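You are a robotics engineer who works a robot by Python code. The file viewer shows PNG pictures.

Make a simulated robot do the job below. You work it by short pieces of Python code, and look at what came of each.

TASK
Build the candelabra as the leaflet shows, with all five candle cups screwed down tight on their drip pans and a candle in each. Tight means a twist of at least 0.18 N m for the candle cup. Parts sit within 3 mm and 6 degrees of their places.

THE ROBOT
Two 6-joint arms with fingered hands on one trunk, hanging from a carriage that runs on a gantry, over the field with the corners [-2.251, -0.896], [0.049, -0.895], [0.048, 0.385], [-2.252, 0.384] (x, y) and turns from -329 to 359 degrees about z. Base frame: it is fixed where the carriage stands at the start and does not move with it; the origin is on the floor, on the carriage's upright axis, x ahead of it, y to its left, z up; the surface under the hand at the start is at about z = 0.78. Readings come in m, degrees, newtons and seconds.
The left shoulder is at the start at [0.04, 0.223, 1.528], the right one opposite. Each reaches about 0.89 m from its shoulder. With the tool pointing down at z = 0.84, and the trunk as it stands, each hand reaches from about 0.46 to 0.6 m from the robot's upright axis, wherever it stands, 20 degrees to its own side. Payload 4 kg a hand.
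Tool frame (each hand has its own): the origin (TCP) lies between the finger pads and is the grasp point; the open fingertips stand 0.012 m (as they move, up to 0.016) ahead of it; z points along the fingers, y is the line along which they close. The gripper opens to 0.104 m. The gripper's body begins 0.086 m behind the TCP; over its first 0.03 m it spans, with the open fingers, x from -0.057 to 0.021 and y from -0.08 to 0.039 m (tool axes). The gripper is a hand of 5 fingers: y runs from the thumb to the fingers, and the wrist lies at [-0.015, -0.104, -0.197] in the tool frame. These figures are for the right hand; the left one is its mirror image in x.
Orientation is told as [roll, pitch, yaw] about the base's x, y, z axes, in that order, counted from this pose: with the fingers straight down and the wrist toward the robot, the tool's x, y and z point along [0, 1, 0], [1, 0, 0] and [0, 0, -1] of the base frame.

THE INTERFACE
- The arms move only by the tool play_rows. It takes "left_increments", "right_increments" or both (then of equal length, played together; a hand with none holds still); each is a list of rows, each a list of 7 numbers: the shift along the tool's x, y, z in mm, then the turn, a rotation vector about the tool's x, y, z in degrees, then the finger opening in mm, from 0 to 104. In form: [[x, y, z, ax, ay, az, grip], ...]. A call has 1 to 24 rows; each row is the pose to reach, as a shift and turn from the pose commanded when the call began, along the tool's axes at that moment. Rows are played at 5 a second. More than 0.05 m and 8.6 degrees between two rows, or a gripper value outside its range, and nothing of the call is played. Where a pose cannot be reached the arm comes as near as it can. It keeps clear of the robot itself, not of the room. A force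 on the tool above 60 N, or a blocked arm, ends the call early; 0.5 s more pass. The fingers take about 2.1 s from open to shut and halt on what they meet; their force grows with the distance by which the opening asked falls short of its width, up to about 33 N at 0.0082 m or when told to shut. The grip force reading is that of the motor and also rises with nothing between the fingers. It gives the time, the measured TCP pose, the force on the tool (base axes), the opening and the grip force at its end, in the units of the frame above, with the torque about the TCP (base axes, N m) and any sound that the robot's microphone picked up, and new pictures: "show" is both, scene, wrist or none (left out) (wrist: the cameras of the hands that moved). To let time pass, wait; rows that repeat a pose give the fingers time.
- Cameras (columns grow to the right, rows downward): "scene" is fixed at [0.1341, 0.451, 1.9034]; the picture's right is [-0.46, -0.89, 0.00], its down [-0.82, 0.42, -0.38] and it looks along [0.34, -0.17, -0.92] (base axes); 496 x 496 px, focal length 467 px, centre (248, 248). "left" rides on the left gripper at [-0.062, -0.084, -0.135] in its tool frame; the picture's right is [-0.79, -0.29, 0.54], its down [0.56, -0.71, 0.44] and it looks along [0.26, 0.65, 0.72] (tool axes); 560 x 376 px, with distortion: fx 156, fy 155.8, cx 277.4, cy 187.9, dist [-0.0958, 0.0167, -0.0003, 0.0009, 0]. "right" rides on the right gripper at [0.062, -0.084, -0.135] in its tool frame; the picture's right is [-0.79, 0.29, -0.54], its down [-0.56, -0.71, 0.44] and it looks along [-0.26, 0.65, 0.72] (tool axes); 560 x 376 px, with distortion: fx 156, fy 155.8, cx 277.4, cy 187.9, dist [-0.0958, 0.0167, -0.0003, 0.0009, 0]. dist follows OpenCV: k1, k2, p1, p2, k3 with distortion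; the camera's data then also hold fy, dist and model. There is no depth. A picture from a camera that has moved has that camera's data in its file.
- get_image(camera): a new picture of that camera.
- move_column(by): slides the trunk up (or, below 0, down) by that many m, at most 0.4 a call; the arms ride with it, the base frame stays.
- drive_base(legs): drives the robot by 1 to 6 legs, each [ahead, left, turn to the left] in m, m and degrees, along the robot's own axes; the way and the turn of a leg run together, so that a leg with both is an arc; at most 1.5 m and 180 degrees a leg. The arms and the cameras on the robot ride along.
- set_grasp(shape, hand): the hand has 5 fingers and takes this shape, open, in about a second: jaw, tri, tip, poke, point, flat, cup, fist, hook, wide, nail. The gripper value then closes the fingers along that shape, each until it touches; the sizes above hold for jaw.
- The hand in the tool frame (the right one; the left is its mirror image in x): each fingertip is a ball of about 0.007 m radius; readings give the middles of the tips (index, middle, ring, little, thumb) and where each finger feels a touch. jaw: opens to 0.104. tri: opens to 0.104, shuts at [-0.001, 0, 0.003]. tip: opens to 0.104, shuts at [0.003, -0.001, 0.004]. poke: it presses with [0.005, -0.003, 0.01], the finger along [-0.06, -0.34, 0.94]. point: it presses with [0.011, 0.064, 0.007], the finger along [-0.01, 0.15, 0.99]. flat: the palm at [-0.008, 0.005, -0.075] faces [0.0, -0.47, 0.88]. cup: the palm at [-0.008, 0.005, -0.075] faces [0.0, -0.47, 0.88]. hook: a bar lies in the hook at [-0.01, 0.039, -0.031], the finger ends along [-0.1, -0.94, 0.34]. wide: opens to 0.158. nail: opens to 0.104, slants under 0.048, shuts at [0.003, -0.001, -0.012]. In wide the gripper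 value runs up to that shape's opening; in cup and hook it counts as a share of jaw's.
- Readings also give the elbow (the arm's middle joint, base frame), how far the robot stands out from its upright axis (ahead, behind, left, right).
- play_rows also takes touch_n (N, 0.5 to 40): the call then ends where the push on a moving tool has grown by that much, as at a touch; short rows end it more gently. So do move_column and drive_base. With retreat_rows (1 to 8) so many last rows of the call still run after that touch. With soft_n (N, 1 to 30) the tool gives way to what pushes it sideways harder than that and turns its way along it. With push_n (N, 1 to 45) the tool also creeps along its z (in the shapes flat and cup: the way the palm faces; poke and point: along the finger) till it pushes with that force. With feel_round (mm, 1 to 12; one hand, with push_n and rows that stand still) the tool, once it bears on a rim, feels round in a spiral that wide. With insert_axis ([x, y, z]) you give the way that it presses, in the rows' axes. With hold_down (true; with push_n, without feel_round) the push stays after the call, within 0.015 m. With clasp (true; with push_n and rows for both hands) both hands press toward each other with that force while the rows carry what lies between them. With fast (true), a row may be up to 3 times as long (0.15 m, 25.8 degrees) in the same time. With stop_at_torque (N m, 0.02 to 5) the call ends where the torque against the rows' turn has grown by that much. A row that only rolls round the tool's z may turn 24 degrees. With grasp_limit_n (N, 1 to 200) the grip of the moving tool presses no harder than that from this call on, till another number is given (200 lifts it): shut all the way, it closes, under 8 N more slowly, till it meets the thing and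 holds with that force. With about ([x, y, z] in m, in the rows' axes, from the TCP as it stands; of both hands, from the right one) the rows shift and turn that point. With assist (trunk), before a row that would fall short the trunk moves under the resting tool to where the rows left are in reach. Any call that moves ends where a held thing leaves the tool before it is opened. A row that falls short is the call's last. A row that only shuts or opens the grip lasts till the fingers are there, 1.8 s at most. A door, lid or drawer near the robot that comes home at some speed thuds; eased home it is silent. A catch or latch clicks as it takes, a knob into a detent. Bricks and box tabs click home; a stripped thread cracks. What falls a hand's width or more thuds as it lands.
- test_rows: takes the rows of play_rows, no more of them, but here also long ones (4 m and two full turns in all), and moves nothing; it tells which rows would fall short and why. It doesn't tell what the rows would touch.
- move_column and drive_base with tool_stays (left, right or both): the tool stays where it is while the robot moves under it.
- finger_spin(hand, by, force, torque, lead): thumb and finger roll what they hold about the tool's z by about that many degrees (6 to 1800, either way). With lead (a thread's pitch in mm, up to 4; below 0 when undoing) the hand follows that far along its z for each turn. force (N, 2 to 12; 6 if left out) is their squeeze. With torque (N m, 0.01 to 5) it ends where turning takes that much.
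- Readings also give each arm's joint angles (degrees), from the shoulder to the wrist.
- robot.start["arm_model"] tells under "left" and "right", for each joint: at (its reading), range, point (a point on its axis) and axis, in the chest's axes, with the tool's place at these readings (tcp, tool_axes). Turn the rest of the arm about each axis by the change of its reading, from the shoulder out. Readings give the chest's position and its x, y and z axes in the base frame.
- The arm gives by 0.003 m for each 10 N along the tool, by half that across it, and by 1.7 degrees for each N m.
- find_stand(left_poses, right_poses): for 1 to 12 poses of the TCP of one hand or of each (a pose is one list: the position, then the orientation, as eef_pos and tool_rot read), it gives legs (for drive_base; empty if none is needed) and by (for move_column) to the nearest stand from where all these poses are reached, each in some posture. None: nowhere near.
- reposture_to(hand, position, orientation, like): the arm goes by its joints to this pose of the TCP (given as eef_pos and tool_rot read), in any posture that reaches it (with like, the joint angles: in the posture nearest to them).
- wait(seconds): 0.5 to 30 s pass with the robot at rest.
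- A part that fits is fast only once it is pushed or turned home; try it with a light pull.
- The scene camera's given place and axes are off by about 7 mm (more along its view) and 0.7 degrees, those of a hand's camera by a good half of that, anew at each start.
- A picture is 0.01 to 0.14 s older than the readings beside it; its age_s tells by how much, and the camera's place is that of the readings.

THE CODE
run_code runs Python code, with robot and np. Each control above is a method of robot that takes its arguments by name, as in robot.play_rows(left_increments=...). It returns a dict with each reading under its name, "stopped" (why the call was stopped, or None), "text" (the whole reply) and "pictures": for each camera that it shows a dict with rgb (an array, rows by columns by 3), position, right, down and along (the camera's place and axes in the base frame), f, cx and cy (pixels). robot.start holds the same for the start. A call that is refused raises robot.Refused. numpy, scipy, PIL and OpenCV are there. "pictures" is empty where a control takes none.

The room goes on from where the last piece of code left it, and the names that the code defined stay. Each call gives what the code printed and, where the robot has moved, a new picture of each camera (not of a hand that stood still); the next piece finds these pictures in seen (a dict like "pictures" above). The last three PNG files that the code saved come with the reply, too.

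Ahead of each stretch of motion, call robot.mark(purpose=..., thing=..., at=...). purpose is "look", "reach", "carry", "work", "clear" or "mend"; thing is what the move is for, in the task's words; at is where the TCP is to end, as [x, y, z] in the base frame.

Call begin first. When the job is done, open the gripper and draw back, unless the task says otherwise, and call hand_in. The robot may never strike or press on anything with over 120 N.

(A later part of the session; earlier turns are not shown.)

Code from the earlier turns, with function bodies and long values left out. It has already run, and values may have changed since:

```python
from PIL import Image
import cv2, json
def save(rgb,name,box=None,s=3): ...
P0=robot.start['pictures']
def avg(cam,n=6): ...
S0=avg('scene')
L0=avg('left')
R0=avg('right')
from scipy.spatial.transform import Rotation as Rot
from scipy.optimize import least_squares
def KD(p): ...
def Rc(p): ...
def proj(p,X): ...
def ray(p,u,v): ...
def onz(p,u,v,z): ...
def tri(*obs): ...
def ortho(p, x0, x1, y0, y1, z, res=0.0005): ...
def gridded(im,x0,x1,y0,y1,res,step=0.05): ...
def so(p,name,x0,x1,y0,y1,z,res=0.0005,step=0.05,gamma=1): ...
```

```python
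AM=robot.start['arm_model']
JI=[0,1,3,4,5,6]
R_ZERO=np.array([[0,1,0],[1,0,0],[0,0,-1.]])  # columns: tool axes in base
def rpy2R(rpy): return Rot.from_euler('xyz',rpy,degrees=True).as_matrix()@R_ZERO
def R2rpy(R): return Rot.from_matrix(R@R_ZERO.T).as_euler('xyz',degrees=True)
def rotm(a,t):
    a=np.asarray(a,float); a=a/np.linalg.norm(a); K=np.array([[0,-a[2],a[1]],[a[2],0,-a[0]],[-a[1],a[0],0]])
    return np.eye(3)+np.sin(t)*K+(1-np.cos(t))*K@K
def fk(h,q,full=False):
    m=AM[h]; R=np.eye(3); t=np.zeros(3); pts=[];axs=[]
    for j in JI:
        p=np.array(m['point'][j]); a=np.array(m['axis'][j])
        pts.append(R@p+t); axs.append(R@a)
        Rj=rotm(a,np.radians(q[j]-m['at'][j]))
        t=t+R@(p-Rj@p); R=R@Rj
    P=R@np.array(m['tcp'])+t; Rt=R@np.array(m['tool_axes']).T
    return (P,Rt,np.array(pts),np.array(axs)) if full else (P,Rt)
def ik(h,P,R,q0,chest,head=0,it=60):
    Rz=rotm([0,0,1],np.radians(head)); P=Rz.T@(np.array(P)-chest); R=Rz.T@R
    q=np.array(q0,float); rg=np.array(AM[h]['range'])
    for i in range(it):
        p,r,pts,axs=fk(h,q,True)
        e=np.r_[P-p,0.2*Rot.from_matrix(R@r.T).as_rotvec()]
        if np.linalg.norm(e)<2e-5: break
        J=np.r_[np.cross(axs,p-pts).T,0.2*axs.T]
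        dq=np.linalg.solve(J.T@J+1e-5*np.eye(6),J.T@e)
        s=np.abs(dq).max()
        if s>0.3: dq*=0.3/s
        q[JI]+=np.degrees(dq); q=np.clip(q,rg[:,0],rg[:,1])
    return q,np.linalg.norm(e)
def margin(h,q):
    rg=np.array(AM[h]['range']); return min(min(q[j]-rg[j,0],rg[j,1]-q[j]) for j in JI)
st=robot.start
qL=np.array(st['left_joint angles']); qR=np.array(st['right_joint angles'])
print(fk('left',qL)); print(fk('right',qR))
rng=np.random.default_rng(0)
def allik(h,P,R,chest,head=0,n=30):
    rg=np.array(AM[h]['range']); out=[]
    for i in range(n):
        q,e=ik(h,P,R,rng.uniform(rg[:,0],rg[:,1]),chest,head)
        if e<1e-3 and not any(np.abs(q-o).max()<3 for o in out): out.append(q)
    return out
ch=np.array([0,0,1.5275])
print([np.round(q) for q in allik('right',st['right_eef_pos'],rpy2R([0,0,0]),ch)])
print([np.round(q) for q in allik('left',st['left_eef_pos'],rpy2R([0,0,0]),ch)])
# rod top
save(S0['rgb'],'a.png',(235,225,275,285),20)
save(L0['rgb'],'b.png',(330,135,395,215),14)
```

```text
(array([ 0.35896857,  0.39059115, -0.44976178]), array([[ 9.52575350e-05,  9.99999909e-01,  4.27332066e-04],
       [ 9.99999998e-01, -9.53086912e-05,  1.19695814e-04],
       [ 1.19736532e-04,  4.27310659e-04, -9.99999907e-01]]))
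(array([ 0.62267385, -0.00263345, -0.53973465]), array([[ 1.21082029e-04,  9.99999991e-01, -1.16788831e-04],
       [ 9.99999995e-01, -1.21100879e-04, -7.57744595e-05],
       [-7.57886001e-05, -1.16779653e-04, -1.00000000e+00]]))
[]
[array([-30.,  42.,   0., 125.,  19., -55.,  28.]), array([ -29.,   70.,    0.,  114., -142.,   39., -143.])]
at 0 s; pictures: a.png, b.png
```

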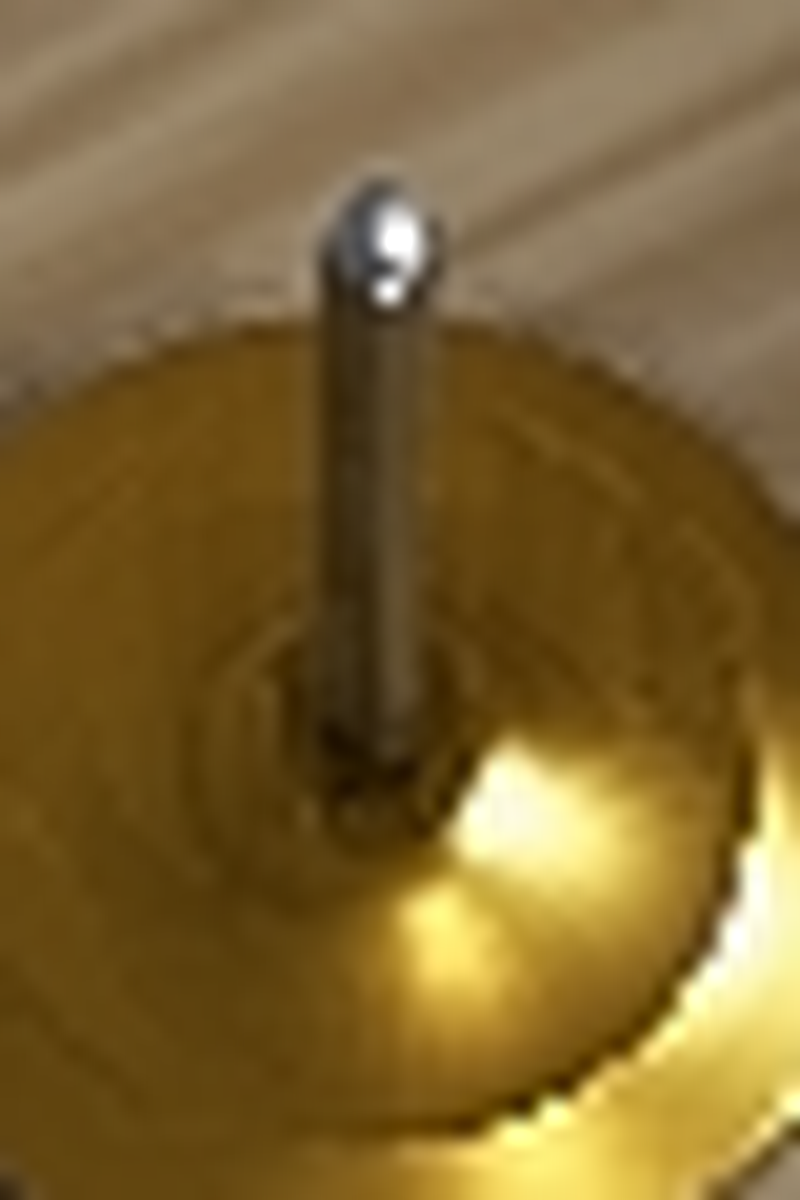

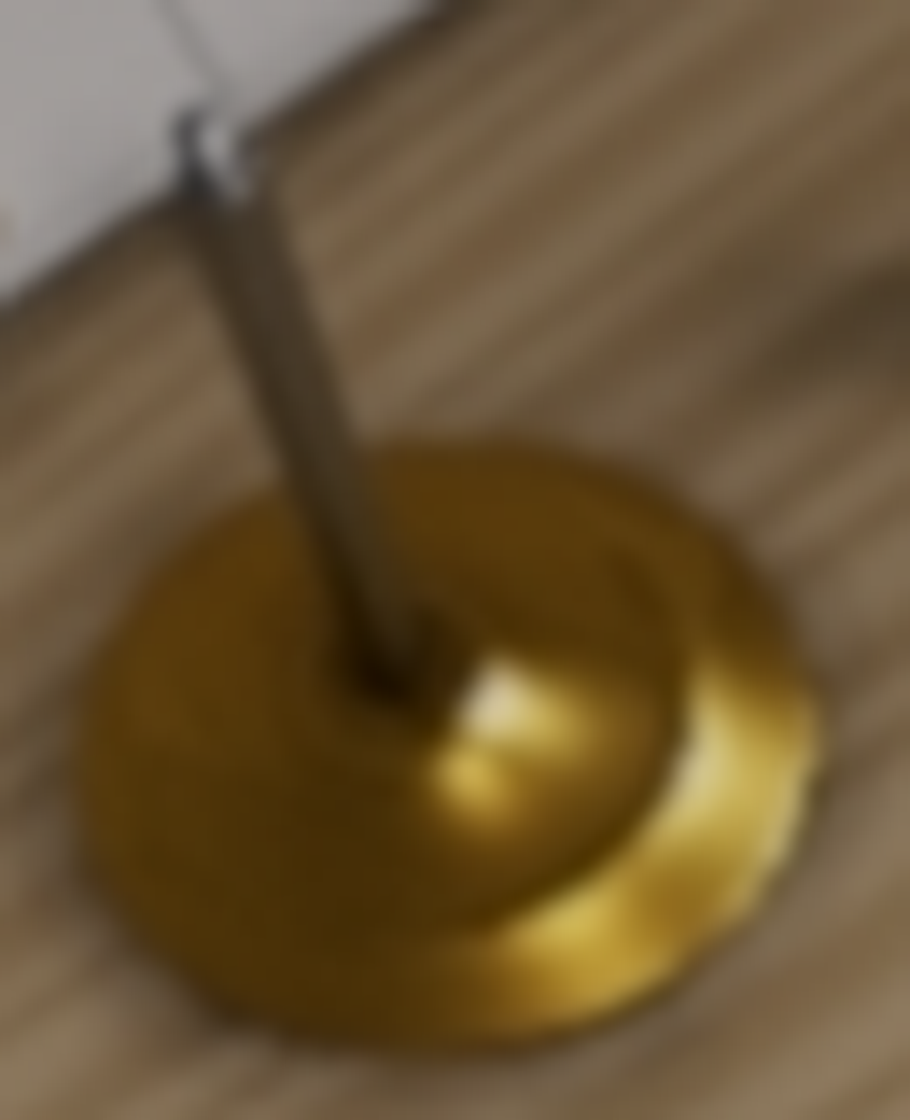

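```python
import time
LP=[([0.495,0.455,0.80],[-30,0,0]),([0.555,0.62,0.795],[-28,0,0]),([0.667,0.62,0.795],[0,0,0]),([0.495,0.67,0.80],[-30,0,0]),([0.60,0.665,0.81],[0,0,0]),
    ([0.49,0.26,0.83],[-30,0,0]),([0.49,0.26,1.0],[-30,0,0]),([0.49,0.26,1.0],[0,0,-90]),([0.49,0.26,0.89],[0,0,-90]),([0.49,0.26,0.99],[0,0,-20])]
RP=[([0.49,0.03,0.79],[0,0,0]),([0.577,-0.145,0.79],[0,0,0]),([0.40,-0.12,0.79],[0,0,0]),([0.425,-0.19,0.79],[0,0,0]),([0.385,0.035,0.80],[0,0,0]),([0.67,-0.235,0.80],[0,0,0]),
    ([0.76,-0.015,0.85],[0,0,0]),([0.76,-0.21,0.85],[0,0,0]),([0.76,-0.21,0.93],[0,0,0]),
    ([0.49,0.26,1.07],[0,0,30]),([0.59,0.26,0.92],[0,0,60]),([0.39,0.26,0.92],[0,0,30]),([0.39,0.26,1.04],[0,0,30]),([0.49,0.36,0.88],[0,0,30]),([0.49,0.16,0.88],[0,0,30])]
qL0=np.array([0,30,0,90,19,-50,28.]); qR0=np.array([0,30,0,90,-19,-50,-28.])
print(np.round(fk('right',qR0)[0],3),np.round(R2rpy(fk('right',qR0)[1])), np.round(fk('left',qL0)[0],3),np.round(R2rpy(fk('left',qL0)[1])))
t=time.time()
for bx in (0,0.04):
  for by in (0.15,0.22,0.29):
    for cz in (1.25,1.32,1.39):
        ch=np.array([bx,by,cz]); s=''
        for h,PP,q0 in(('left',LP,qL0),('right',RP,qR0)):
            for P,o in PP:
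                q,e=ik(h,P,rpy2R(o),q0,ch,it=30)
                s+=' %3d'%margin(h,q) if e<1e-3 else '  --'
            s+=' |'
        print(bx,by,cz,s)
print(time.time()-t)
```

```text
[ 0.492 -0.599 -0.401] [-65.  17.  15.] [ 0.502  0.478 -0.499] [-7. -4. 22.]
0 0.15 1.25   40  52  43  55  53   9   4  --  --  -- |  --  26  21  25  --  35  13  --  31  --  --  --  --  --  -- |
0 0.15 1.32   45  46  --  49  49  12   6  --   4  -- |  --  26  22  37  --  34  --  --  --  --  --  --  --  --  -- |
0 0.15 1.39   41  --  --  --  --  14   8  --  14  -- |   3  25  22  34  --  --  --  --  --  --  --  --  --  --  -- |
0 0.22 1.25   36  53  37  58  46  --  --  --  --  -- |   6  37  22  29  --  42  19  --  --  --  --  --  --  --  -- |
0 0.22 1.32   34  51  35  60  43   0  --  --   3  -- |   9  35  34  41   3  --  --  --  --  --  --  --  --  --  -- |
0 0.22 1.39   32  39  --  47  40   4  --   1   5  -- |  12  33  34  44   7  --  --  --  --  --  --  --  --  --  -- |
0 0.29 1.25   22  47  29  47  37  --  --  --  --  -- |  20  46  26  36  17  16  22  --  --  --   1  --  --  --   1 |
0 0.29 1.32   22  43  28  55  35  --  --  --  --  -- |  21  43  38  48  19  --  --  --  --  --   3  --  --  --   4 |
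0 0.29 1.39   23  41  --  50  34  --  --  --  --  -- |  21  40  45  53  20  --  --  --  --  --   5  --  --  --   7 |
0.04 0.15 1.25   32  56  46  62  52   7   0  --  --  -- |  --  27  15  20  --  37  12  32  32  --  --  --  --  --  -- |
0.04 0.15 1.32   44  58  43  59  52  10   2  --   1  -- |  --  26  22  32  --  35  13  25  32  --  --  --  --  --  -- |
0.04 0.15 1.39   43  25  --  24  44  13   6  --  11  -- |   1  26  22  35  --  34  --  --  30  --  --  --  --  --  -- |
0.04 0.22 1.25   29  53  39  50  48  --  --  --  --  -- |   4  39  16  24  --  44  19  33  39  --  --  --  --  --  -- |
0.04 0.22 1.32   35  54  37  63  46  --  --  --   0  -- |   7  36  29  36   1  42  19  --  36  --  --  --  --  --  -- |
0.04 0.22 1.39   33  49  30  58  42   2  --  --   3  -- |  10  34  35  46   6  --  --  --  --  --  --  --  --  --  -- |
0.04 0.29 1.25   22  45  30  40  40  --  --  --  --  -- |  20  49  21  31  12  49  26  --  26  --  --  --  --  --  -- |
0.04 0.29 1.32   22  46  29  52  37  --  --  --  --  -- |  21  45  33  42  18  18  26  --  --  --   0  --  --  --   2 |
0.04 0.29 1.39   23  42  28  52  35  --  --  --  --  -- |  21  41  45  51  19  --  --  --  --  --   2  --  --  --   5 |
9.191126108169556
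at 0 s; pictures: none, as the robot has not moved
```

```python
q00=np.array([0,30,0,90,19,-50,28.])
print(np.round(fk('right',q00)[0],3),np.round(R2rpy(fk('right',q00)[1])))
ys=np.arange(0.1,-0.61,-0.07)
for dz in (0.30,0.42,0.54):
  for yaw in (-30,0,30,60,90):
    print('dz',dz,'yaw',yaw,'   y:',np.round(ys,2))
    for x in (0.35,0.45,0.55,0.65,0.73):
        s=''
        for y in ys:
            q,e=ik('right',[x,y,-dz],rpy2R([0,0,yaw]),q00,np.zeros(3),it=25)
            s+=' %3d'%min(margin('right',q),abs(q[5])) if e<1e-3 else '  --'
        print('  x',x,s)
```

```text
[ 0.502 -0.477 -0.499] [  7.  -4. -22.]
dz 0.3 yaw -30    y: [ 0.1   0.03 -0.04 -0.11 -0.18 -0.25 -0.32 -0.39 -0.46 -0.53 -0.6 ]
  x 0.35   --  --  --  --  --  --  --  --  --  --  --
  x 0.45   --  --  --  --  --   1   9  11  18  --  --
  x 0.55   --  --  --  --  --   8  17  17  22  29  37
  x 0.65   --  --  --  --   4  13  22  29  32  37  45
  x 0.73   --  --  --   2   8  15  22  29  36  13  --
dz 0.3 yaw 0    y: [ 0.1   0.03 -0.04 -0.11 -0.18 -0.25 -0.32 -0.39 -0.46 -0.53 -0.6 ]
  x 0.35   --  --  --  --  --  --  --  --  --  --  --
  x 0.45   --  --  --  --  --   8  11  13  --  --  --
  x 0.55   --  --  --  --   3  16  17  23  31  38  42
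  x 0.65   --  --  --   0   9  19  27  30  34  38  39
  x 0.73   --  --  --   6  13  20  28  35  37  --  --
dz 0.3 yaw 30    y: [ 0.1   0.03 -0.04 -0.11 -0.18 -0.25 -0.32 -0.39 -0.46 -0.53 -0.6 ]
  x 0.35   --  --  --  --  --  --  --  --  --  --  --
  x 0.45   --  --  --  --   2   8  13  19  --  --  54
  x 0.55   --  --  --   1  11  13  18  25  30  32  30
  x 0.65   --  --  --   8  17  22  24  26  29  33  --
  x 0.73   --  --   5  11  19  26  33  28  --  --  --
dz 0.3 yaw 60    y: [ 0.1   0.03 -0.04 -0.11 -0.18 -0.25 -0.32 -0.39 -0.46 -0.53 -0.6 ]
  x 0.35   --  --  --  --  --  --  --  --  --  --  --
  x 0.45   --  --  --  --  --   9  23  30  36  30  19
  x 0.55   --  --  --   4   4   7  11  14  14  13  --
  x 0.65   --  --   6  14  15  15  16  17  --  --  --
  x 0.73   --  --  --  16  23  --  --  --  --  --  --
dz 0.3 yaw 90    y: [ 0.1   0.03 -0.04 -0.11 -0.18 -0.25 -0.32 -0.39 -0.46 -0.53 -0.6 ]
  x 0.35   --  --  --  --  --   8  15  25  --  27  14
  x 0.45   --  --  --  --  --  --   3   6   4  --  --
  x 0.55   --  --  --  --  --  --  --  --  --  --  --
  x 0.65   --   4  10  10   7   7  14  --  --  --  --
  x 0.73   --  --  --  --  --  --  --  --  --  --  --
dz 0.42 yaw -30    y: [ 0.1   0.03 -0.04 -0.11 -0.18 -0.25 -0.32 -0.39 -0.46 -0.53 -0.6 ]
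  x 0.35   --  --  --  --  --  --  12  13  18  --  --
  x 0.45   --  --  --  --  --   6  22  28  32  38  48
  x 0.55   --  --  --  --   0  11  22  34  41  46  53
  x 0.65   --  --  --  --   6  14  22  31  38  44  28
  x 0.73   --  --  --   5  10  16  22  27  --  --  --
dz 0.42 yaw 0    y: [ 0.1   0.03 -0.04 -0.11 -0.18 -0.25 -0.32 -0.39 -0.46 -0.53 -0.6 ]
  x 0.35   --  --  --  --  --   8   8  13  --  --  --
  x 0.45   --  --  --  --   0  17  23  26  32  41  43
  x 0.55   --  --  --  --   6  19  31  41  46  51  54
  x 0.65   --  --  --   3  11  20  29  37  44  45  --
  x 0.73   --  --   2   7  14  20  27  29  --  --  --
dz 0.42 yaw 30    y: [ 0.1   0.03 -0.04 -0.11 -0.18 -0.25 -0.32 -0.39 -0.46 -0.53 -0.6 ]
  x 0.35   --  --  --  --   8   7  10  --  --  --  --
  x 0.45   --  --  --  --  13  23  25  31  39  51  53
  x 0.55   --  --  --   4  16  28  34  38  41  42  41
  x 0.65   --  --   2   9  18  27  35  42  43  --  --
  x 0.73   --  --   7  12  19  26  --  --  --  --  --
dz 0.42 yaw 60    y: [ 0.1   0.03 -0.04 -0.11 -0.18 -0.25 -0.32 -0.39 -0.46 -0.53 -0.6 ]
  x 0.35   --  --  --  --  11  12  16  24  30  38  46
  x 0.45   --  --  --   7  14  21  29  35  36  32  24
  x 0.55   --  --   2  12  20  21  23  25  25  25  --
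  x 0.65   --   1   8  15  23  30  30  --  --  --  --
  x 0.73   --  --  --  --  --  --  --  --  --  --  --
dz 0.42 yaw 90    y: [ 0.1   0.03 -0.04 -0.11 -0.18 -0.25 -0.32 -0.39 -0.46 -0.53 -0.6 ]
  x 0.35   --  --  --  --  --  12  25  32  32  24  12
  x 0.45   --  --  --  --   0   5   9  11  10   6  --
  x 0.55   --  --   6   9   7   7   7   8  14  --  --
  x 0.65   --  --  --  14  --  --  --  --  --  --  --
  x 0.73   --  --  --  --  --  --  --  --  --  --  --
dz 0.54 yaw -30    y: [ 0.1   0.03 -0.04 -0.11 -0.18 -0.25 -0.32 -0.39 -0.46 -0.53 -0.6 ]
  x 0.35   --  --  --  --  --   7  22  34  38  39  34
  x 0.45   --  --  --  --   0  11  22  34  45  49  43
  x 0.55   --  --  --  --   5  14  22  31  39  46  41
  x 0.65   --  --   0   4  10  16  23  29  28  --  --
  x 0.73   --  --  --  --  --  --  --  --  --  --  --
dz 0.54 yaw 0    y: [ 0.1   0.03 -0.04 -0.11 -0.18 -0.25 -0.32 -0.39 -0.46 -0.53 -0.6 ]
  x 0.35   --  --  --  --   1  18  29  32  37  29  25
  x 0.45   --  --  --  --   6  19  32  44  48  44  42
  x 0.55   --  --  --   2  10  20  29  38  46  48  32
  x 0.65   --  --   1   7  13  20  28  34  22  --  --
  x 0.73   --  --  --  --  --  --  --  --  --  --  --
dz 0.54 yaw 30    y: [ 0.1   0.03 -0.04 -0.11 -0.18 -0.25 -0.32 -0.39 -0.46 -0.53 -0.6 ]
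  x 0.35   --  --  --  --  14  26  29  34  38  38  47
  x 0.45   --  --  --   3  16  29  41  49  55  56  47
  x 0.55   --  --   0   8  17  27  36  44  51  31  --
  x 0.65   --   0   5  12  19  26  33  --  --  --  --
  x 0.73   --  --  --  --  --  --  --  --  --  --  --
dz 0.54 yaw 60    y: [ 0.1   0.03 -0.04 -0.11 -0.18 -0.25 -0.32 -0.39 -0.46 -0.53 -0.6 ]
  x 0.35   --  --  --   7  23  31  35  42  53  47  36
  x 0.45   --  --   0  11  23  34  37  39  38  35  --
  x 0.55   --  --   6  14  23  31  37  37  --  --  --
  x 0.65   --  --  --  --  --  --  --  --  --  --  --
  x 0.73   --  --  --  --  --  --  --  --  --  --  --
dz 0.54 yaw 90    y: [ 0.1   0.03 -0.04 -0.11 -0.18 -0.25 -0.32 -0.39 -0.46 -0.53 -0.6 ]
  x 0.35   --  --  --  11  15  19  24  26  25  21  --
  x 0.45   --  --   5  14  17  17  18  19  18  --  --
  x 0.55   --   3   9  16  24  24  26  --  --  --  --
  x 0.65   --  --  --  --  --  --  --  --  --  --  --
  x 0.73   --  --  --  --  --  --  --  --  --  --  --
at 0 s; pictures: none, as the robot has not moved
```

```python
def score(h,PP,stand,verbose=False):
    bx,by,hd,cz=stand; ms=[]
    for P,o in PP:
        q,e=ik(h,P,rpy2R(o),q00,np.array([bx,by,cz]),hd,it=20)
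        ms.append(min(margin(h,q),abs(q[5]),(q[3]-15)) if e<1e-3 else -5-e*300)
    return np.round(ms) if verbose else min(ms)
LP=[([0.495,0.455,0.80],[-30,0,0]),([0.555,0.62,0.795],[-28,0,0]),([0.667,0.62,0.795],[0,0,0]),([0.495,0.67,0.80],[-30,0,0]),([0.60,0.665,0.81],[0,0,0]),
    ([0.49,0.26,0.83],[-30,0,0]),([0.49,0.26,1.0],[-30,0,0]),([0.49,0.26,1.0],[0,0,-90]),([0.49,0.26,0.89],[0,0,-90]),([0.49,0.26,0.99],[0,0,-40])]
res=[]
for bx in (-0.04,0.0,0.04):
  for by in (0.1,0.18,0.26,0.34):
    for hd in (0,-15,-30,-45):
      for cz in (1.36,1.44):
        res.append((score('left',LP,(bx,by,hd,cz)),(bx,by,hd,cz)))
res.sort(reverse=True)
for s,stn in res[:10]: print(stn,score('left',LP,stn,True))
save(S0['rgb'],'a.png',(0,200,250,496),4)
save(L0['rgb'],'b.png',(0,60,360,376),3.5)
```

```text
(0.0, 0.26, -30, 1.44) [16. 27. 24. 17. 21. 24. 20. 24. 35. 21.]
(-0.04, 0.34, -30, 1.44) [23. 23. 20. 21. 28. 17. 13. 20. 26. 11.]
(0.0, 0.26, -30, 1.36) [19. 12. 34. 22. 25. 24.  9. 16. 27. 13.]
(0.0, 0.18, -30, 1.36) [ 6. 17. 28. 25. 16. 33.  6. 15. 28.  6.]
(-0.04, 0.34, -30, 1.36) [32. 19. 41.  6. 39. 15. 10.  9. 25.  9.]
(0.0, 0.34, -30, 1.44) [21. 18. 28. 16. 28. 14.  7. 18. 23.  6.]
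(0.0, 0.18, -15, 1.36) [34. 42. 30. 42. 39. 23. 14.  3. 16. 16.]
(-0.04, 0.26, -15, 1.36) [42. 41. 23. 37. 44. 12.  6.  3. 18.  3.]
(0.04, 0.18, -15, 1.36) [29. 35. 40. 35. 36. 21.  8.  2. 15. 12.]
(0.0, 0.34, -30, 1.36) [31. 14. 42.  1. 37. 11.  2.  6. 22.  2.]
at 0 s; pictures: a.png, b.png
```

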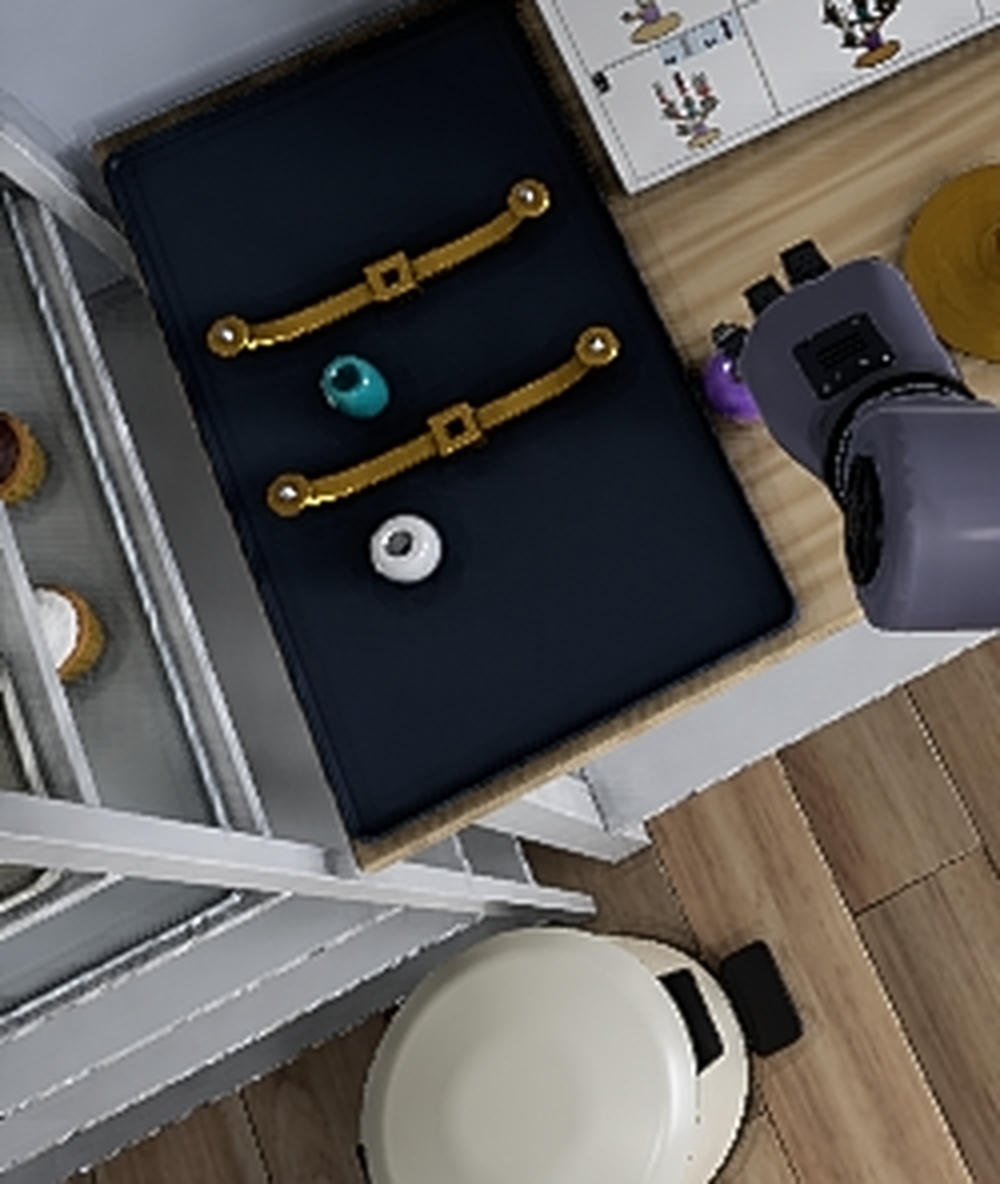

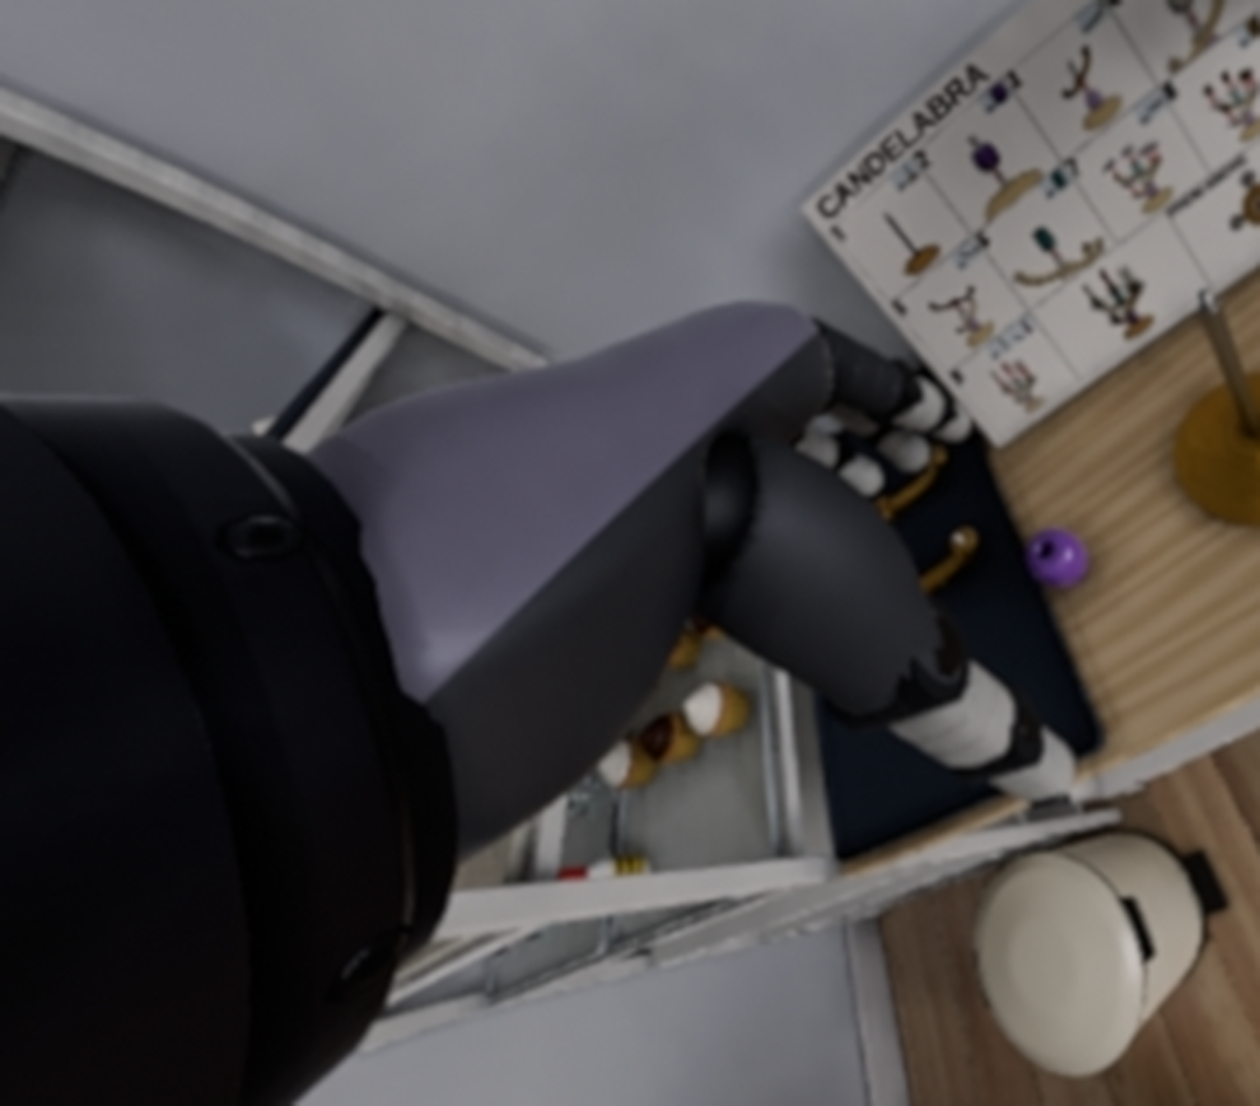

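```python
print('front post foot',onz(S0,147,426,0), 'at .78',onz(S0,60,411,0.78),onz(S0,0,399,1.0))
print('rear post',onz(S0,30,258,0.78))
print('rod',tri((S0,254.2,234.5),(L0,343.8,143.2)))
def joints_world(h,q,chest,head):
    p,r,pts,axs=fk(h,q,True); Rz=rotm([0,0,1],np.radians(head)); return pts@Rz.T+chest
LP=[([0.495,0.455,0.80],[-30,0,-15]),([0.555,0.62,0.795],[-28,0,0]),([0.667,0.62,0.795],[0,0,0]),([0.495,0.67,0.80],[-25,0,0]),([0.495,0.67,0.80],[-25,0,20]),([0.60,0.665,0.81],[0,0,0]),
    ([0.49,0.26,0.83],[-30,0,-20]),([0.49,0.26,1.0],[-30,0,-20]),([0.49,0.26,1.0],[-28,0,0]),([0.49,0.26,1.0],[0,0,-90]),([0.49,0.26,0.89],[0,0,-90]),([0.49,0.26,0.99],[0,0,-40])]
for stn in [(0,0.26,-30,1.44),(-0.01,0.24,-26,1.43),(-0.02,0.22,-24,1.42),(0,0.2,-22,1.42),(-0.03,0.27,-27,1.43)]:
    print(stn,score('left',LP,stn,True))
stn=(-0.01,0.24,-26,1.43)
for P,o in LP:
    ch=np.array([stn[0],stn[1],stn[3]])
    q,e=ik('left',P,rpy2R(o),q00,ch,stn[2]); w=joints_world('left',q,ch,stn[2])
    print(P,o,np.round(q),'elbow',np.round(w[2],2),'wr',np.round(w[4],2),np.round(w[5],2))
```

```text
front post foot [0.35531449 0.77020403 0.        ] at .78 [0.38479301 0.80323553 0.78      ] [0.40649917 0.82610555 1.        ]
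rear post [0.77844149 0.75233335 0.78      ]
rod (array([0.50710093, 0.24646421, 0.9488668 ]), [array([-1.1,  0.4]), array([ 1.1, -0.8])])
(0, 0.26, -30, 1.44) [25. 27. 24. 21. -8. 21. 32. 21. 20. 24. 35. 21.]
(-0.01, 0.24, -26, 1.43) [30. 32. 22. 28.  4. 25. 32. 23. 21. 19. 32. 21.]
(-0.02, 0.22, -24, 1.42) [33. 28.  8. 33.  8. 28. 34. 23. 21. 18. 30. 24.]
(0, 0.2, -22, 1.42) [34. 27. 16. 35.  9. 28. 34. 21. 18. 17. 29. 21.]
(-0.03, 0.27, -27, 1.43) [32. 30. 17. 24.  6. 27. 30. 27. 20. 19. 31. 18.]
[0.495, 0.455, 0.8] [-30, 0, -15] [-17.  34.   0.  81.  78. -30. -14.] elbow [0.16 0.62 1.15] wr [0.42 0.59 0.96] [0.45 0.56 0.93]
[0.555, 0.62, 0.795] [-28, 0, 0] [ -6.  45.   0.  50. 112. -32. -39.] elbow [0.23 0.64 1.19] wr [0.45 0.73 0.96] [0.48 0.71 0.92]
[0.667, 0.62, 0.795] [0, 0, 0] [ 17.  33.   0.  37.  40. -25.  -7.] elbow [0.31 0.54 1.16] wr [0.56 0.63 0.99] [0.6  0.63 0.95]
[0.495, 0.67, 0.8] [-25, 0, 0] [-20.  51.   0.  56. 129. -28. -49.] elbow [0.2  0.68 1.22] wr [0.39 0.77 0.97] [0.42 0.75 0.93]
[0.495, 0.67, 0.8] [-25, 0, 20] [-30.  42.   0.  72.  53.  -4.  37.] elbow [0.14 0.67 1.19] wr [0.36 0.73 0.97] [0.4  0.72 0.93]
[0.6, 0.665, 0.81] [0, 0, 0] [ -6.  40.   0.  60.  39. -25.  10.] elbow [0.22 0.62 1.16] wr [0.5  0.68 1.01] [0.53 0.68 0.96]
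[0.49, 0.26, 0.83] [-30, 0, -20] [ -8.   9.   0.  91.  38. -44.   3.] elbow [0.13 0.48 1.09] wr [0.43 0.4  0.99] [0.45 0.37 0.96]
[0.49, 0.26, 1.0] [-30, 0, -20] [-10.  15.   0. 121.  31. -67.  24.] elbow [0.14 0.52 1.1 ] wr [0.43 0.4  1.16] [0.45 0.37 1.13]
[0.49, 0.26, 1.0] [-28, 0, 0] [-12.   0.   0. 123.   5. -66.  36.] elbow [0.09 0.44 1.09] wr [0.39 0.37 1.17] [0.42 0.35 1.13]
[0.49, 0.26, 1.0] [0, 0, -90] [  6.  15.   0. 114.  47. -96. -48.] elbow [0.22 0.47 1.1 ] wr [0.5  0.36 1.2 ] [0.5  0.33 1.15]
[0.49, 0.26, 0.89] [0, 0, -90] [  4.  11.   0.  97.  43. -83. -62.] elbow [0.2  0.46 1.09] wr [0.5  0.36 1.09] [0.5  0.33 1.04]
[0.49, 0.26, 0.99] [0, 0, -40] [ -3.  -2.   0. 120.   7. -81. -14.] elbow [0.13 0.41 1.08] wr [0.42 0.34 1.19] [0.44 0.32 1.14]
at 0 s; pictures: none, as the robot has not moved
```

```python
LAST=dict(robot.start)
def show(r,hands=('left','right')):
    global LAST
    LAST=r
    print('t',r['time_s'],'stopped',r['stopped'],'base',r.get('robot x, y, heading'),'chest',r.get('chest position'))
    for h in hands:
        print(' ',h,r[h+'_eef_pos'],r[h+'_tool_rot'],'F',r[h+'_force'],'M',r[h+'_moment'],'gap',r[h+'_finger_gap'],'gf',r[h+'_grasp_force'],'q',r[h+'_joint angles'])
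VIEWS=[]
def snap(cam,n=5):
    q=avg(cam,n); q['cam']=cam
    if cam!='scene':
        q['tcp']=np.array(LAST[cam+'_eef_pos']); q['R']=rpy2R(LAST[cam+'_tool_rot'])
    VIEWS.append(q); q['id']=len(VIEWS)-1
    return q
for c,q in (('scene',S0),('left',L0),('right',R0)):
    q['cam']=c
    if c!='scene': q['tcp']=np.array(LAST[c+'_eef_pos']); q['R']=rpy2R(LAST[c+'_tool_rot'])
    VIEWS.append(q); q['id']=len(VIEWS)-1
robot.mark(purpose='reach',thing='purple bead',at=[0.483,0.433,0.98])
r=robot.drive_base(legs=[[-0.0643,0.2336,-26]]); show(r); print(r['text'])
S1=snap('scene');L1=snap('left');R1=snap('right')
```

```text
t 2.0 stopped None base [-0.0144, 0.2402, -26.0] chest [-0.0123, 0.2384, 1.5276]
  left [0.4805, 0.4335, 1.0778] [-0.1, 0.0, -26.0] F [-0.7, 0.0, -0.3] M [-0.03, -0.02, 0.0] gap 0.1035 gf 0.1 q [-29.7, 42.2, 0.0, 125.4, 19.0, -54.6, 28.5]
  right [0.5466, -0.0368, 0.9879] [0.0, 0.0, -25.9] F [0.4, 0.3, 0.4] M [-0.02, 0.0, 0.0] gap 0.1037 gf 0.0 q [29.3, -15.2, 0.0, 54.1, 159.5, 47.9, -168.0]
time_s: 2.0
left_eef_pos: [0.4805, 0.4335, 1.0778]
left_tool_rot: [-0.1, 0.0, -26.0]
left_force: [-0.7, 0.0, -0.3]
left_moment: [-0.03, -0.02, 0.0]
left_finger_gap: 0.1035
left_grasp_force: 0.1
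left_shape: jaw
left_fingertips: [[-0.0105, 0.0587, 0.0031], [0.0101, 0.059, 0.0036], [0.0311, 0.0597, 0.0], [0.0544, 0.055, -0.0184], [0.0, -0.0594, 0.0021]]
left_joint angles: [-29.7, 42.2, 0.0, 125.4, 19.0, -54.6, 28.5]
left_elbow: [0.1336, 0.6723, 1.2914]
right_eef_pos: [0.5466, -0.0368, 0.9879]
right_tool_rot: [0.0, 0.0, -25.9]
right_force: [0.4, 0.3, 0.4]
right_moment: [-0.02, 0.0, 0.0]
right_finger_gap: 0.1037
right_grasp_force: 0.0
right_shape: jaw
right_fingertips: [[0.0113, 0.0579, 0.004], [-0.0098, 0.0592, 0.0037], [-0.0314, 0.0592, -0.0007], [-0.0549, 0.055, -0.0175], [0.0003, -0.0583, 0.0026]]
right_joint angles: [29.3, -15.2, 0.0, 54.1, 159.5, 47.9, -168.0]
right_elbow: [0.1348, 0.0202, 1.2533]
trunk travel left (down, up): [-0.781, 0.019]
robot x, y, heading: [-0.0144, 0.2402, -26.0]
stands out: [0.699, 0.13, 0.533, 0.291]
chest position: [-0.0123, 0.2384, 1.5276]
chest axes: [[0.8988, -0.4385, 0.0], [0.4385, 0.8988, 0.0001], [0.0, -0.0001, 1.0]]
at 2 s; pictures: scene, right, left
```

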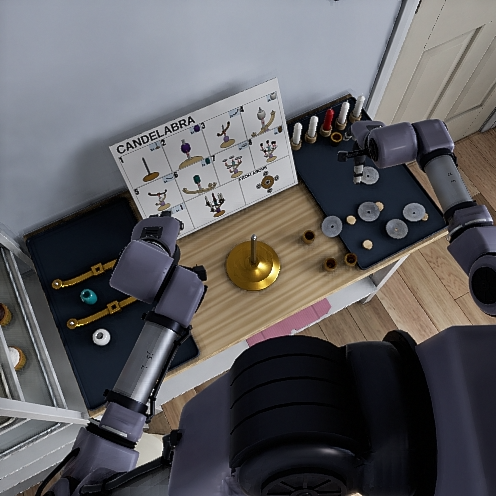

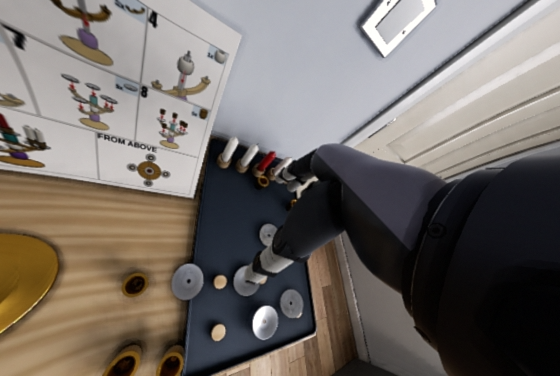

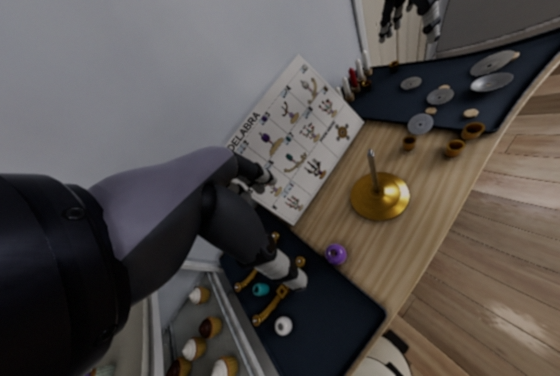

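```python
r=robot.move_column(by=-0.095); show(r)
r=robot.set_grasp(shape='tri',hand='left'); show(r); print(r['left_fingertips'])
S2=snap('scene');L2=snap('left');R2=snap('right')
for q in VIEWS:
    if q['cam']!='scene': print(q['cam'],np.round(q['R'].T@(q['position']-q['tcp']),4),np.round(Rot.from_matrix(Rc(q)@q['R']).as_rotvec(degrees=True),2))
save(L2['rgb'],'a.png',None,2.4); save(R2['rgb'],'b.png',None,2.4)
```

```text
t 3.7 stopped None base [-0.0144, 0.2407, -26.0] chest [-0.0125, 0.2395, 1.4328]
  left [0.4814, 0.4327, 0.9824] [-0.1, 0.0, -26.0] F [0.5, 0.0, -0.3] M [0.03, -0.03, 0.0] gap 0.1035 gf 0.1 q [-29.8, 42.3, 0.0, 125.5, 19.0, -54.6, 28.6]
  right [0.5467, -0.0366, 0.8948] [0.0, 0.0, -25.9] F [0.3, 0.2, -0.3] M [-0.02, 0.02, 0.0] gap 0.1037 gf 0.0 q [29.3, -15.3, 0.0, 54.3, 159.5, 48.1, -168.1]
t 4.6 stopped None base [-0.0144, 0.2407, -26.0] chest [-0.0125, 0.2396, 1.4328]
  left [0.4814, 0.4329, 0.982] [-0.1, 0.0, -26.0] F [-0.4, 0.2, 0.4] M [0.02, -0.01, 0.01] gap 0.1037 gf 0.0 q [-29.8, 42.2, 0.0, 125.4, 18.9, -54.6, 28.6]
  right [0.5465, -0.0368, 0.8944] [0.0, 0.0, -25.9] F [-0.6, 0.6, 0.0] M [0.0, -0.05, 0.01] gap 0.1037 gf 0.0 q [29.3, -15.2, 0.0, 54.2, 159.5, 48.0, -168.1]
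[[-0.0105, 0.0587, 0.0031], [0.0101, 0.059, 0.0036], [0.026, -0.0072, -0.0511], [0.0419, -0.0099, -0.0557], [0.0, -0.0594, 0.0021]]
left [-0.0599 -0.0856 -0.1384] [ 35.08  47.36 140.88]
right [ 0.0623 -0.0832 -0.1331] [  34.9   -47.59 -140.81]
left [-0.0619 -0.0837 -0.1369] [ 35.13  47.38 140.72]
right [ 0.0638 -0.0843 -0.1336] [  34.99  -47.42 -140.93]
left [-0.0624 -0.085  -0.1384] [ 35.17  47.5  140.8 ]
right [ 0.0637 -0.0845 -0.1345] [  35.18  -47.56 -140.85]
at 5 s; pictures: scene, right, left, a.png, b.png
```

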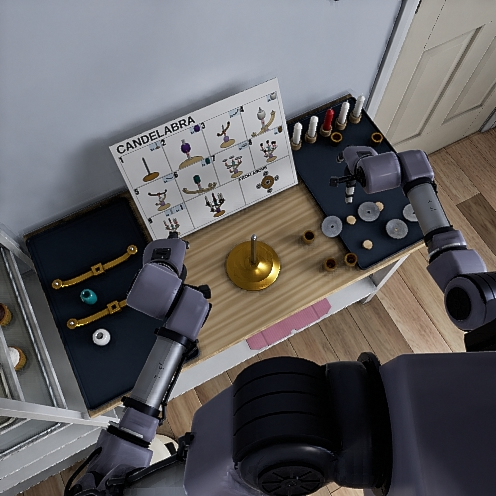

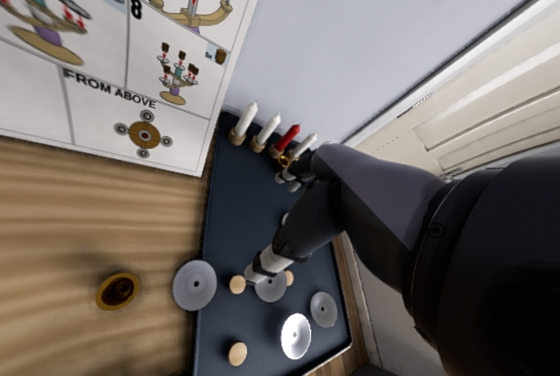

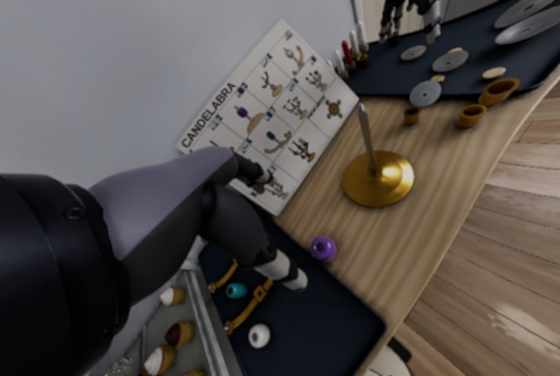

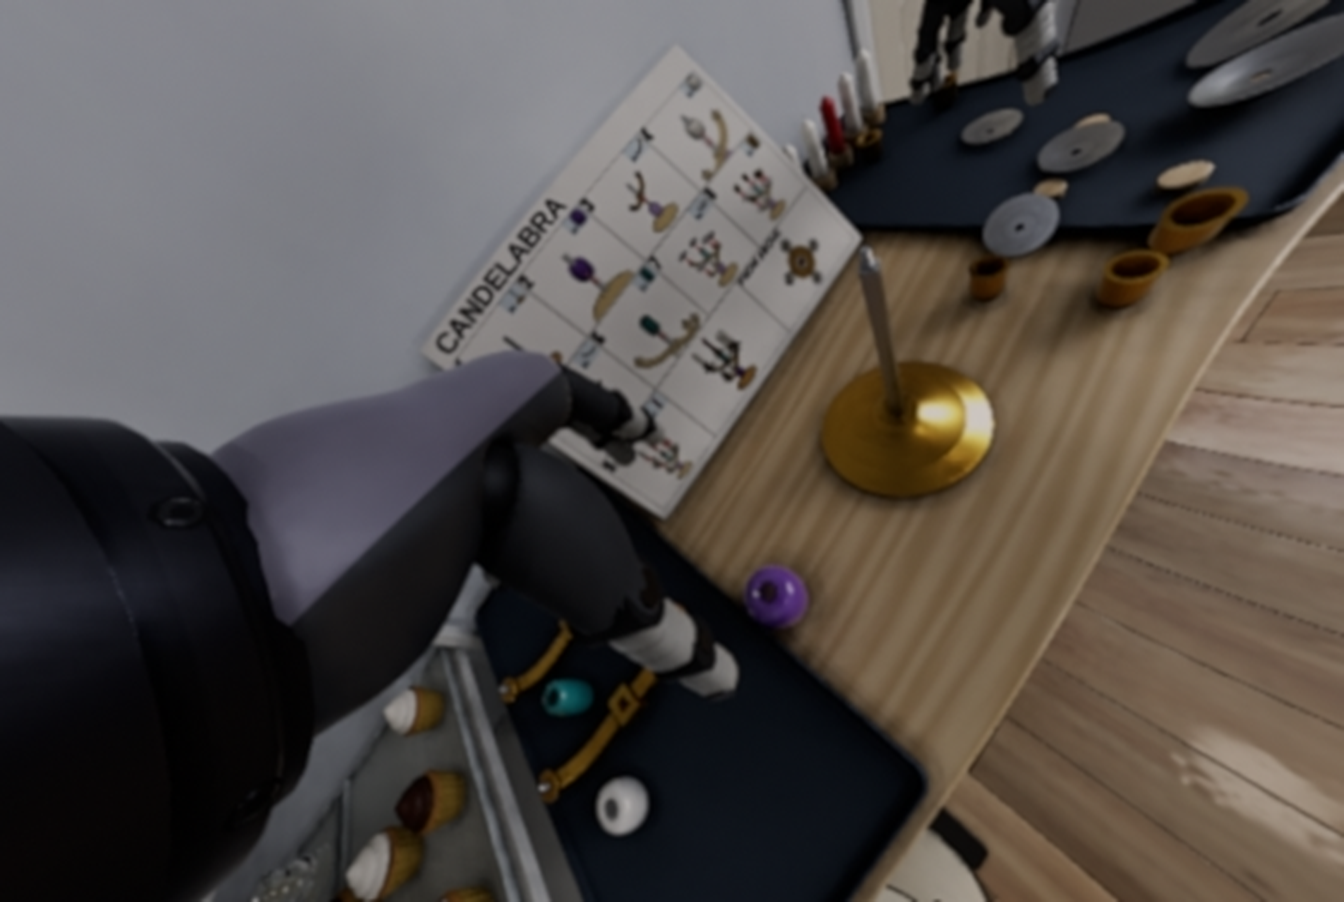

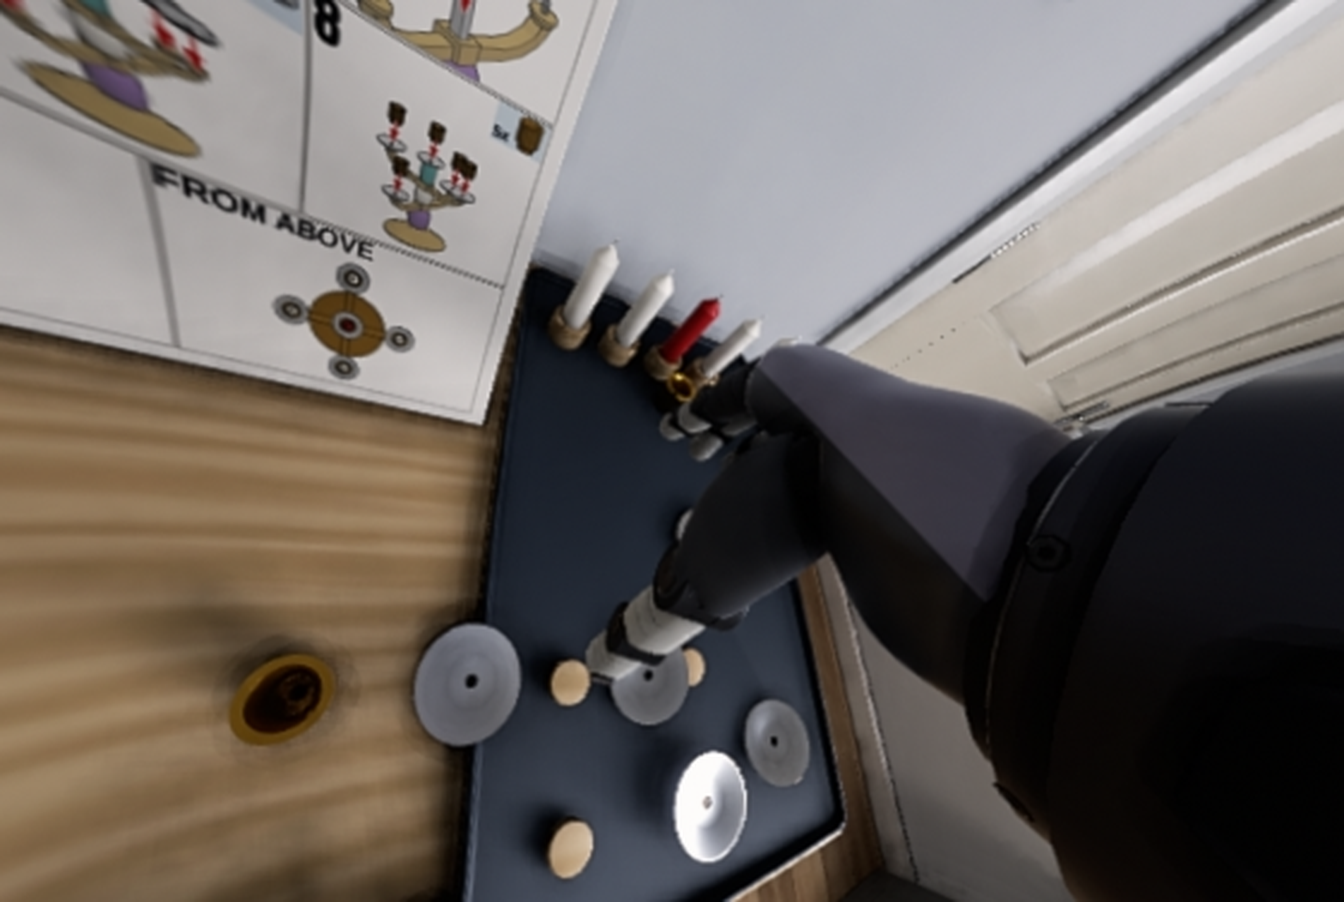

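```python
from scipy.ndimage import gaussian_filter, map_coordinates
from scipy.sparse import lil_matrix
NOM={'left':(np.array([-0.062,-0.084,-0.135]),Rot.from_rotvec([35.09,47.48,140.83],degrees=True).as_matrix()),
     'right':(np.array([0.062,-0.084,-0.135]),Rot.from_rotvec([35.09,-47.48,-140.83],degrees=True).as_matrix())}
CAL={'scene':np.zeros(6),'left':np.zeros(6),'right':np.zeros(6)}
DV={}
def cam(v,cal=None,dv=None):
    c=v['cam']; cal=CAL[c] if cal is None else cal
    q={k:v[k] for k in('rgb','f','cx','cy','fy','dist') if k in v}
    dR=Rot.from_rotvec(cal[3:]).as_matrix()
    if c=='scene':
        M=dR@Rc(S0); pos=S0['position']+cal[:3]
    else:
        dv=DV.get(v['id'],np.zeros(6)) if dv is None else dv
        R=Rot.from_rotvec(dv[3:]).as_matrix()@v['R']
        M=dR@NOM[c][1]@R.T; pos=v['tcp']+dv[:3]+R@(NOM[c][0]+cal[:3])
    q['position']=pos; q['right'],q['down'],q['along']=M
    return q
cs={'TL':[(S0,109,147),(L0,229,120)],'TR':[(S0,277,78),(L0,341,22),(R0,310,101)],'BL':[(S0,157,249),(L0,285.5,188)],'BR':[(S0,298,184),(L0,390,114.5),(R0,212.5,228)]}
LC={}
for k,o in cs.items():
    LC[k],e=tri(*[(cam(v),a,b) for v,a,b in o]); print(k,np.round(LC[k],3),e)
def mkplane(C):
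    P=np.array(list(C.values())); m=P.mean(0); n=np.linalg.svd(P-m)[2][2]
    ex=(C['TR']-C['TL']+C['BR']-C['BL']); ex-=n*(ex@n); ex/=np.linalg.norm(ex)
    ey=np.cross(n,ex); ey*=np.sign(ey@(C['BL']-C['TL']))
    return m,ex,ey
PL=mkplane(LC)
def rect(c,pl,W=0.46,H=0.34,res=0.0005):
    m,ex,ey=pl
    A,B=np.meshgrid(np.arange(-W/2,W/2,res),np.arange(-H/2,H/2,res))
    X=m+A.reshape(-1,1)*ex+B.reshape(-1,1)*ey
    uv=proj(c,X).astype(np.float32)
    z=(X-c['position'])@c['along']; uv[z<0.02]=-100
    u=uv[:,0].reshape(A.shape);v=uv[:,1].reshape(A.shape)
    return cv2.remap(c['rgb'],u,v,cv2.INTER_CUBIC),u,v
ims=[cv2.resize(rect(cam(v),PL)[0],None,fx=0.6,fy=0.6,interpolation=cv2.INTER_AREA) for v in VIEWS]
Image.fromarray(np.vstack([np.hstack(ims[i:i+3]) for i in (0,3,6)])).save('a.png')
```

```text
TL [0.803 0.453 1.039] [array([-1.2,  1.2]), array([ 0.5, -1. ])]
TR [0.801 0.031 1.041] [array([-0. ,  0.9]), array([-1. ,  0.3]), array([1.6, 0.8])]
BL [0.655 0.454 0.766] [array([-0.7,  1.4]), array([ 0.3, -1. ])]
BR [0.645 0.033 0.785] [array([0.3, 1.9]), array([-2. , -0.7]), array([1.5, 1.3])]
at 5 s; pictures: a.png
```

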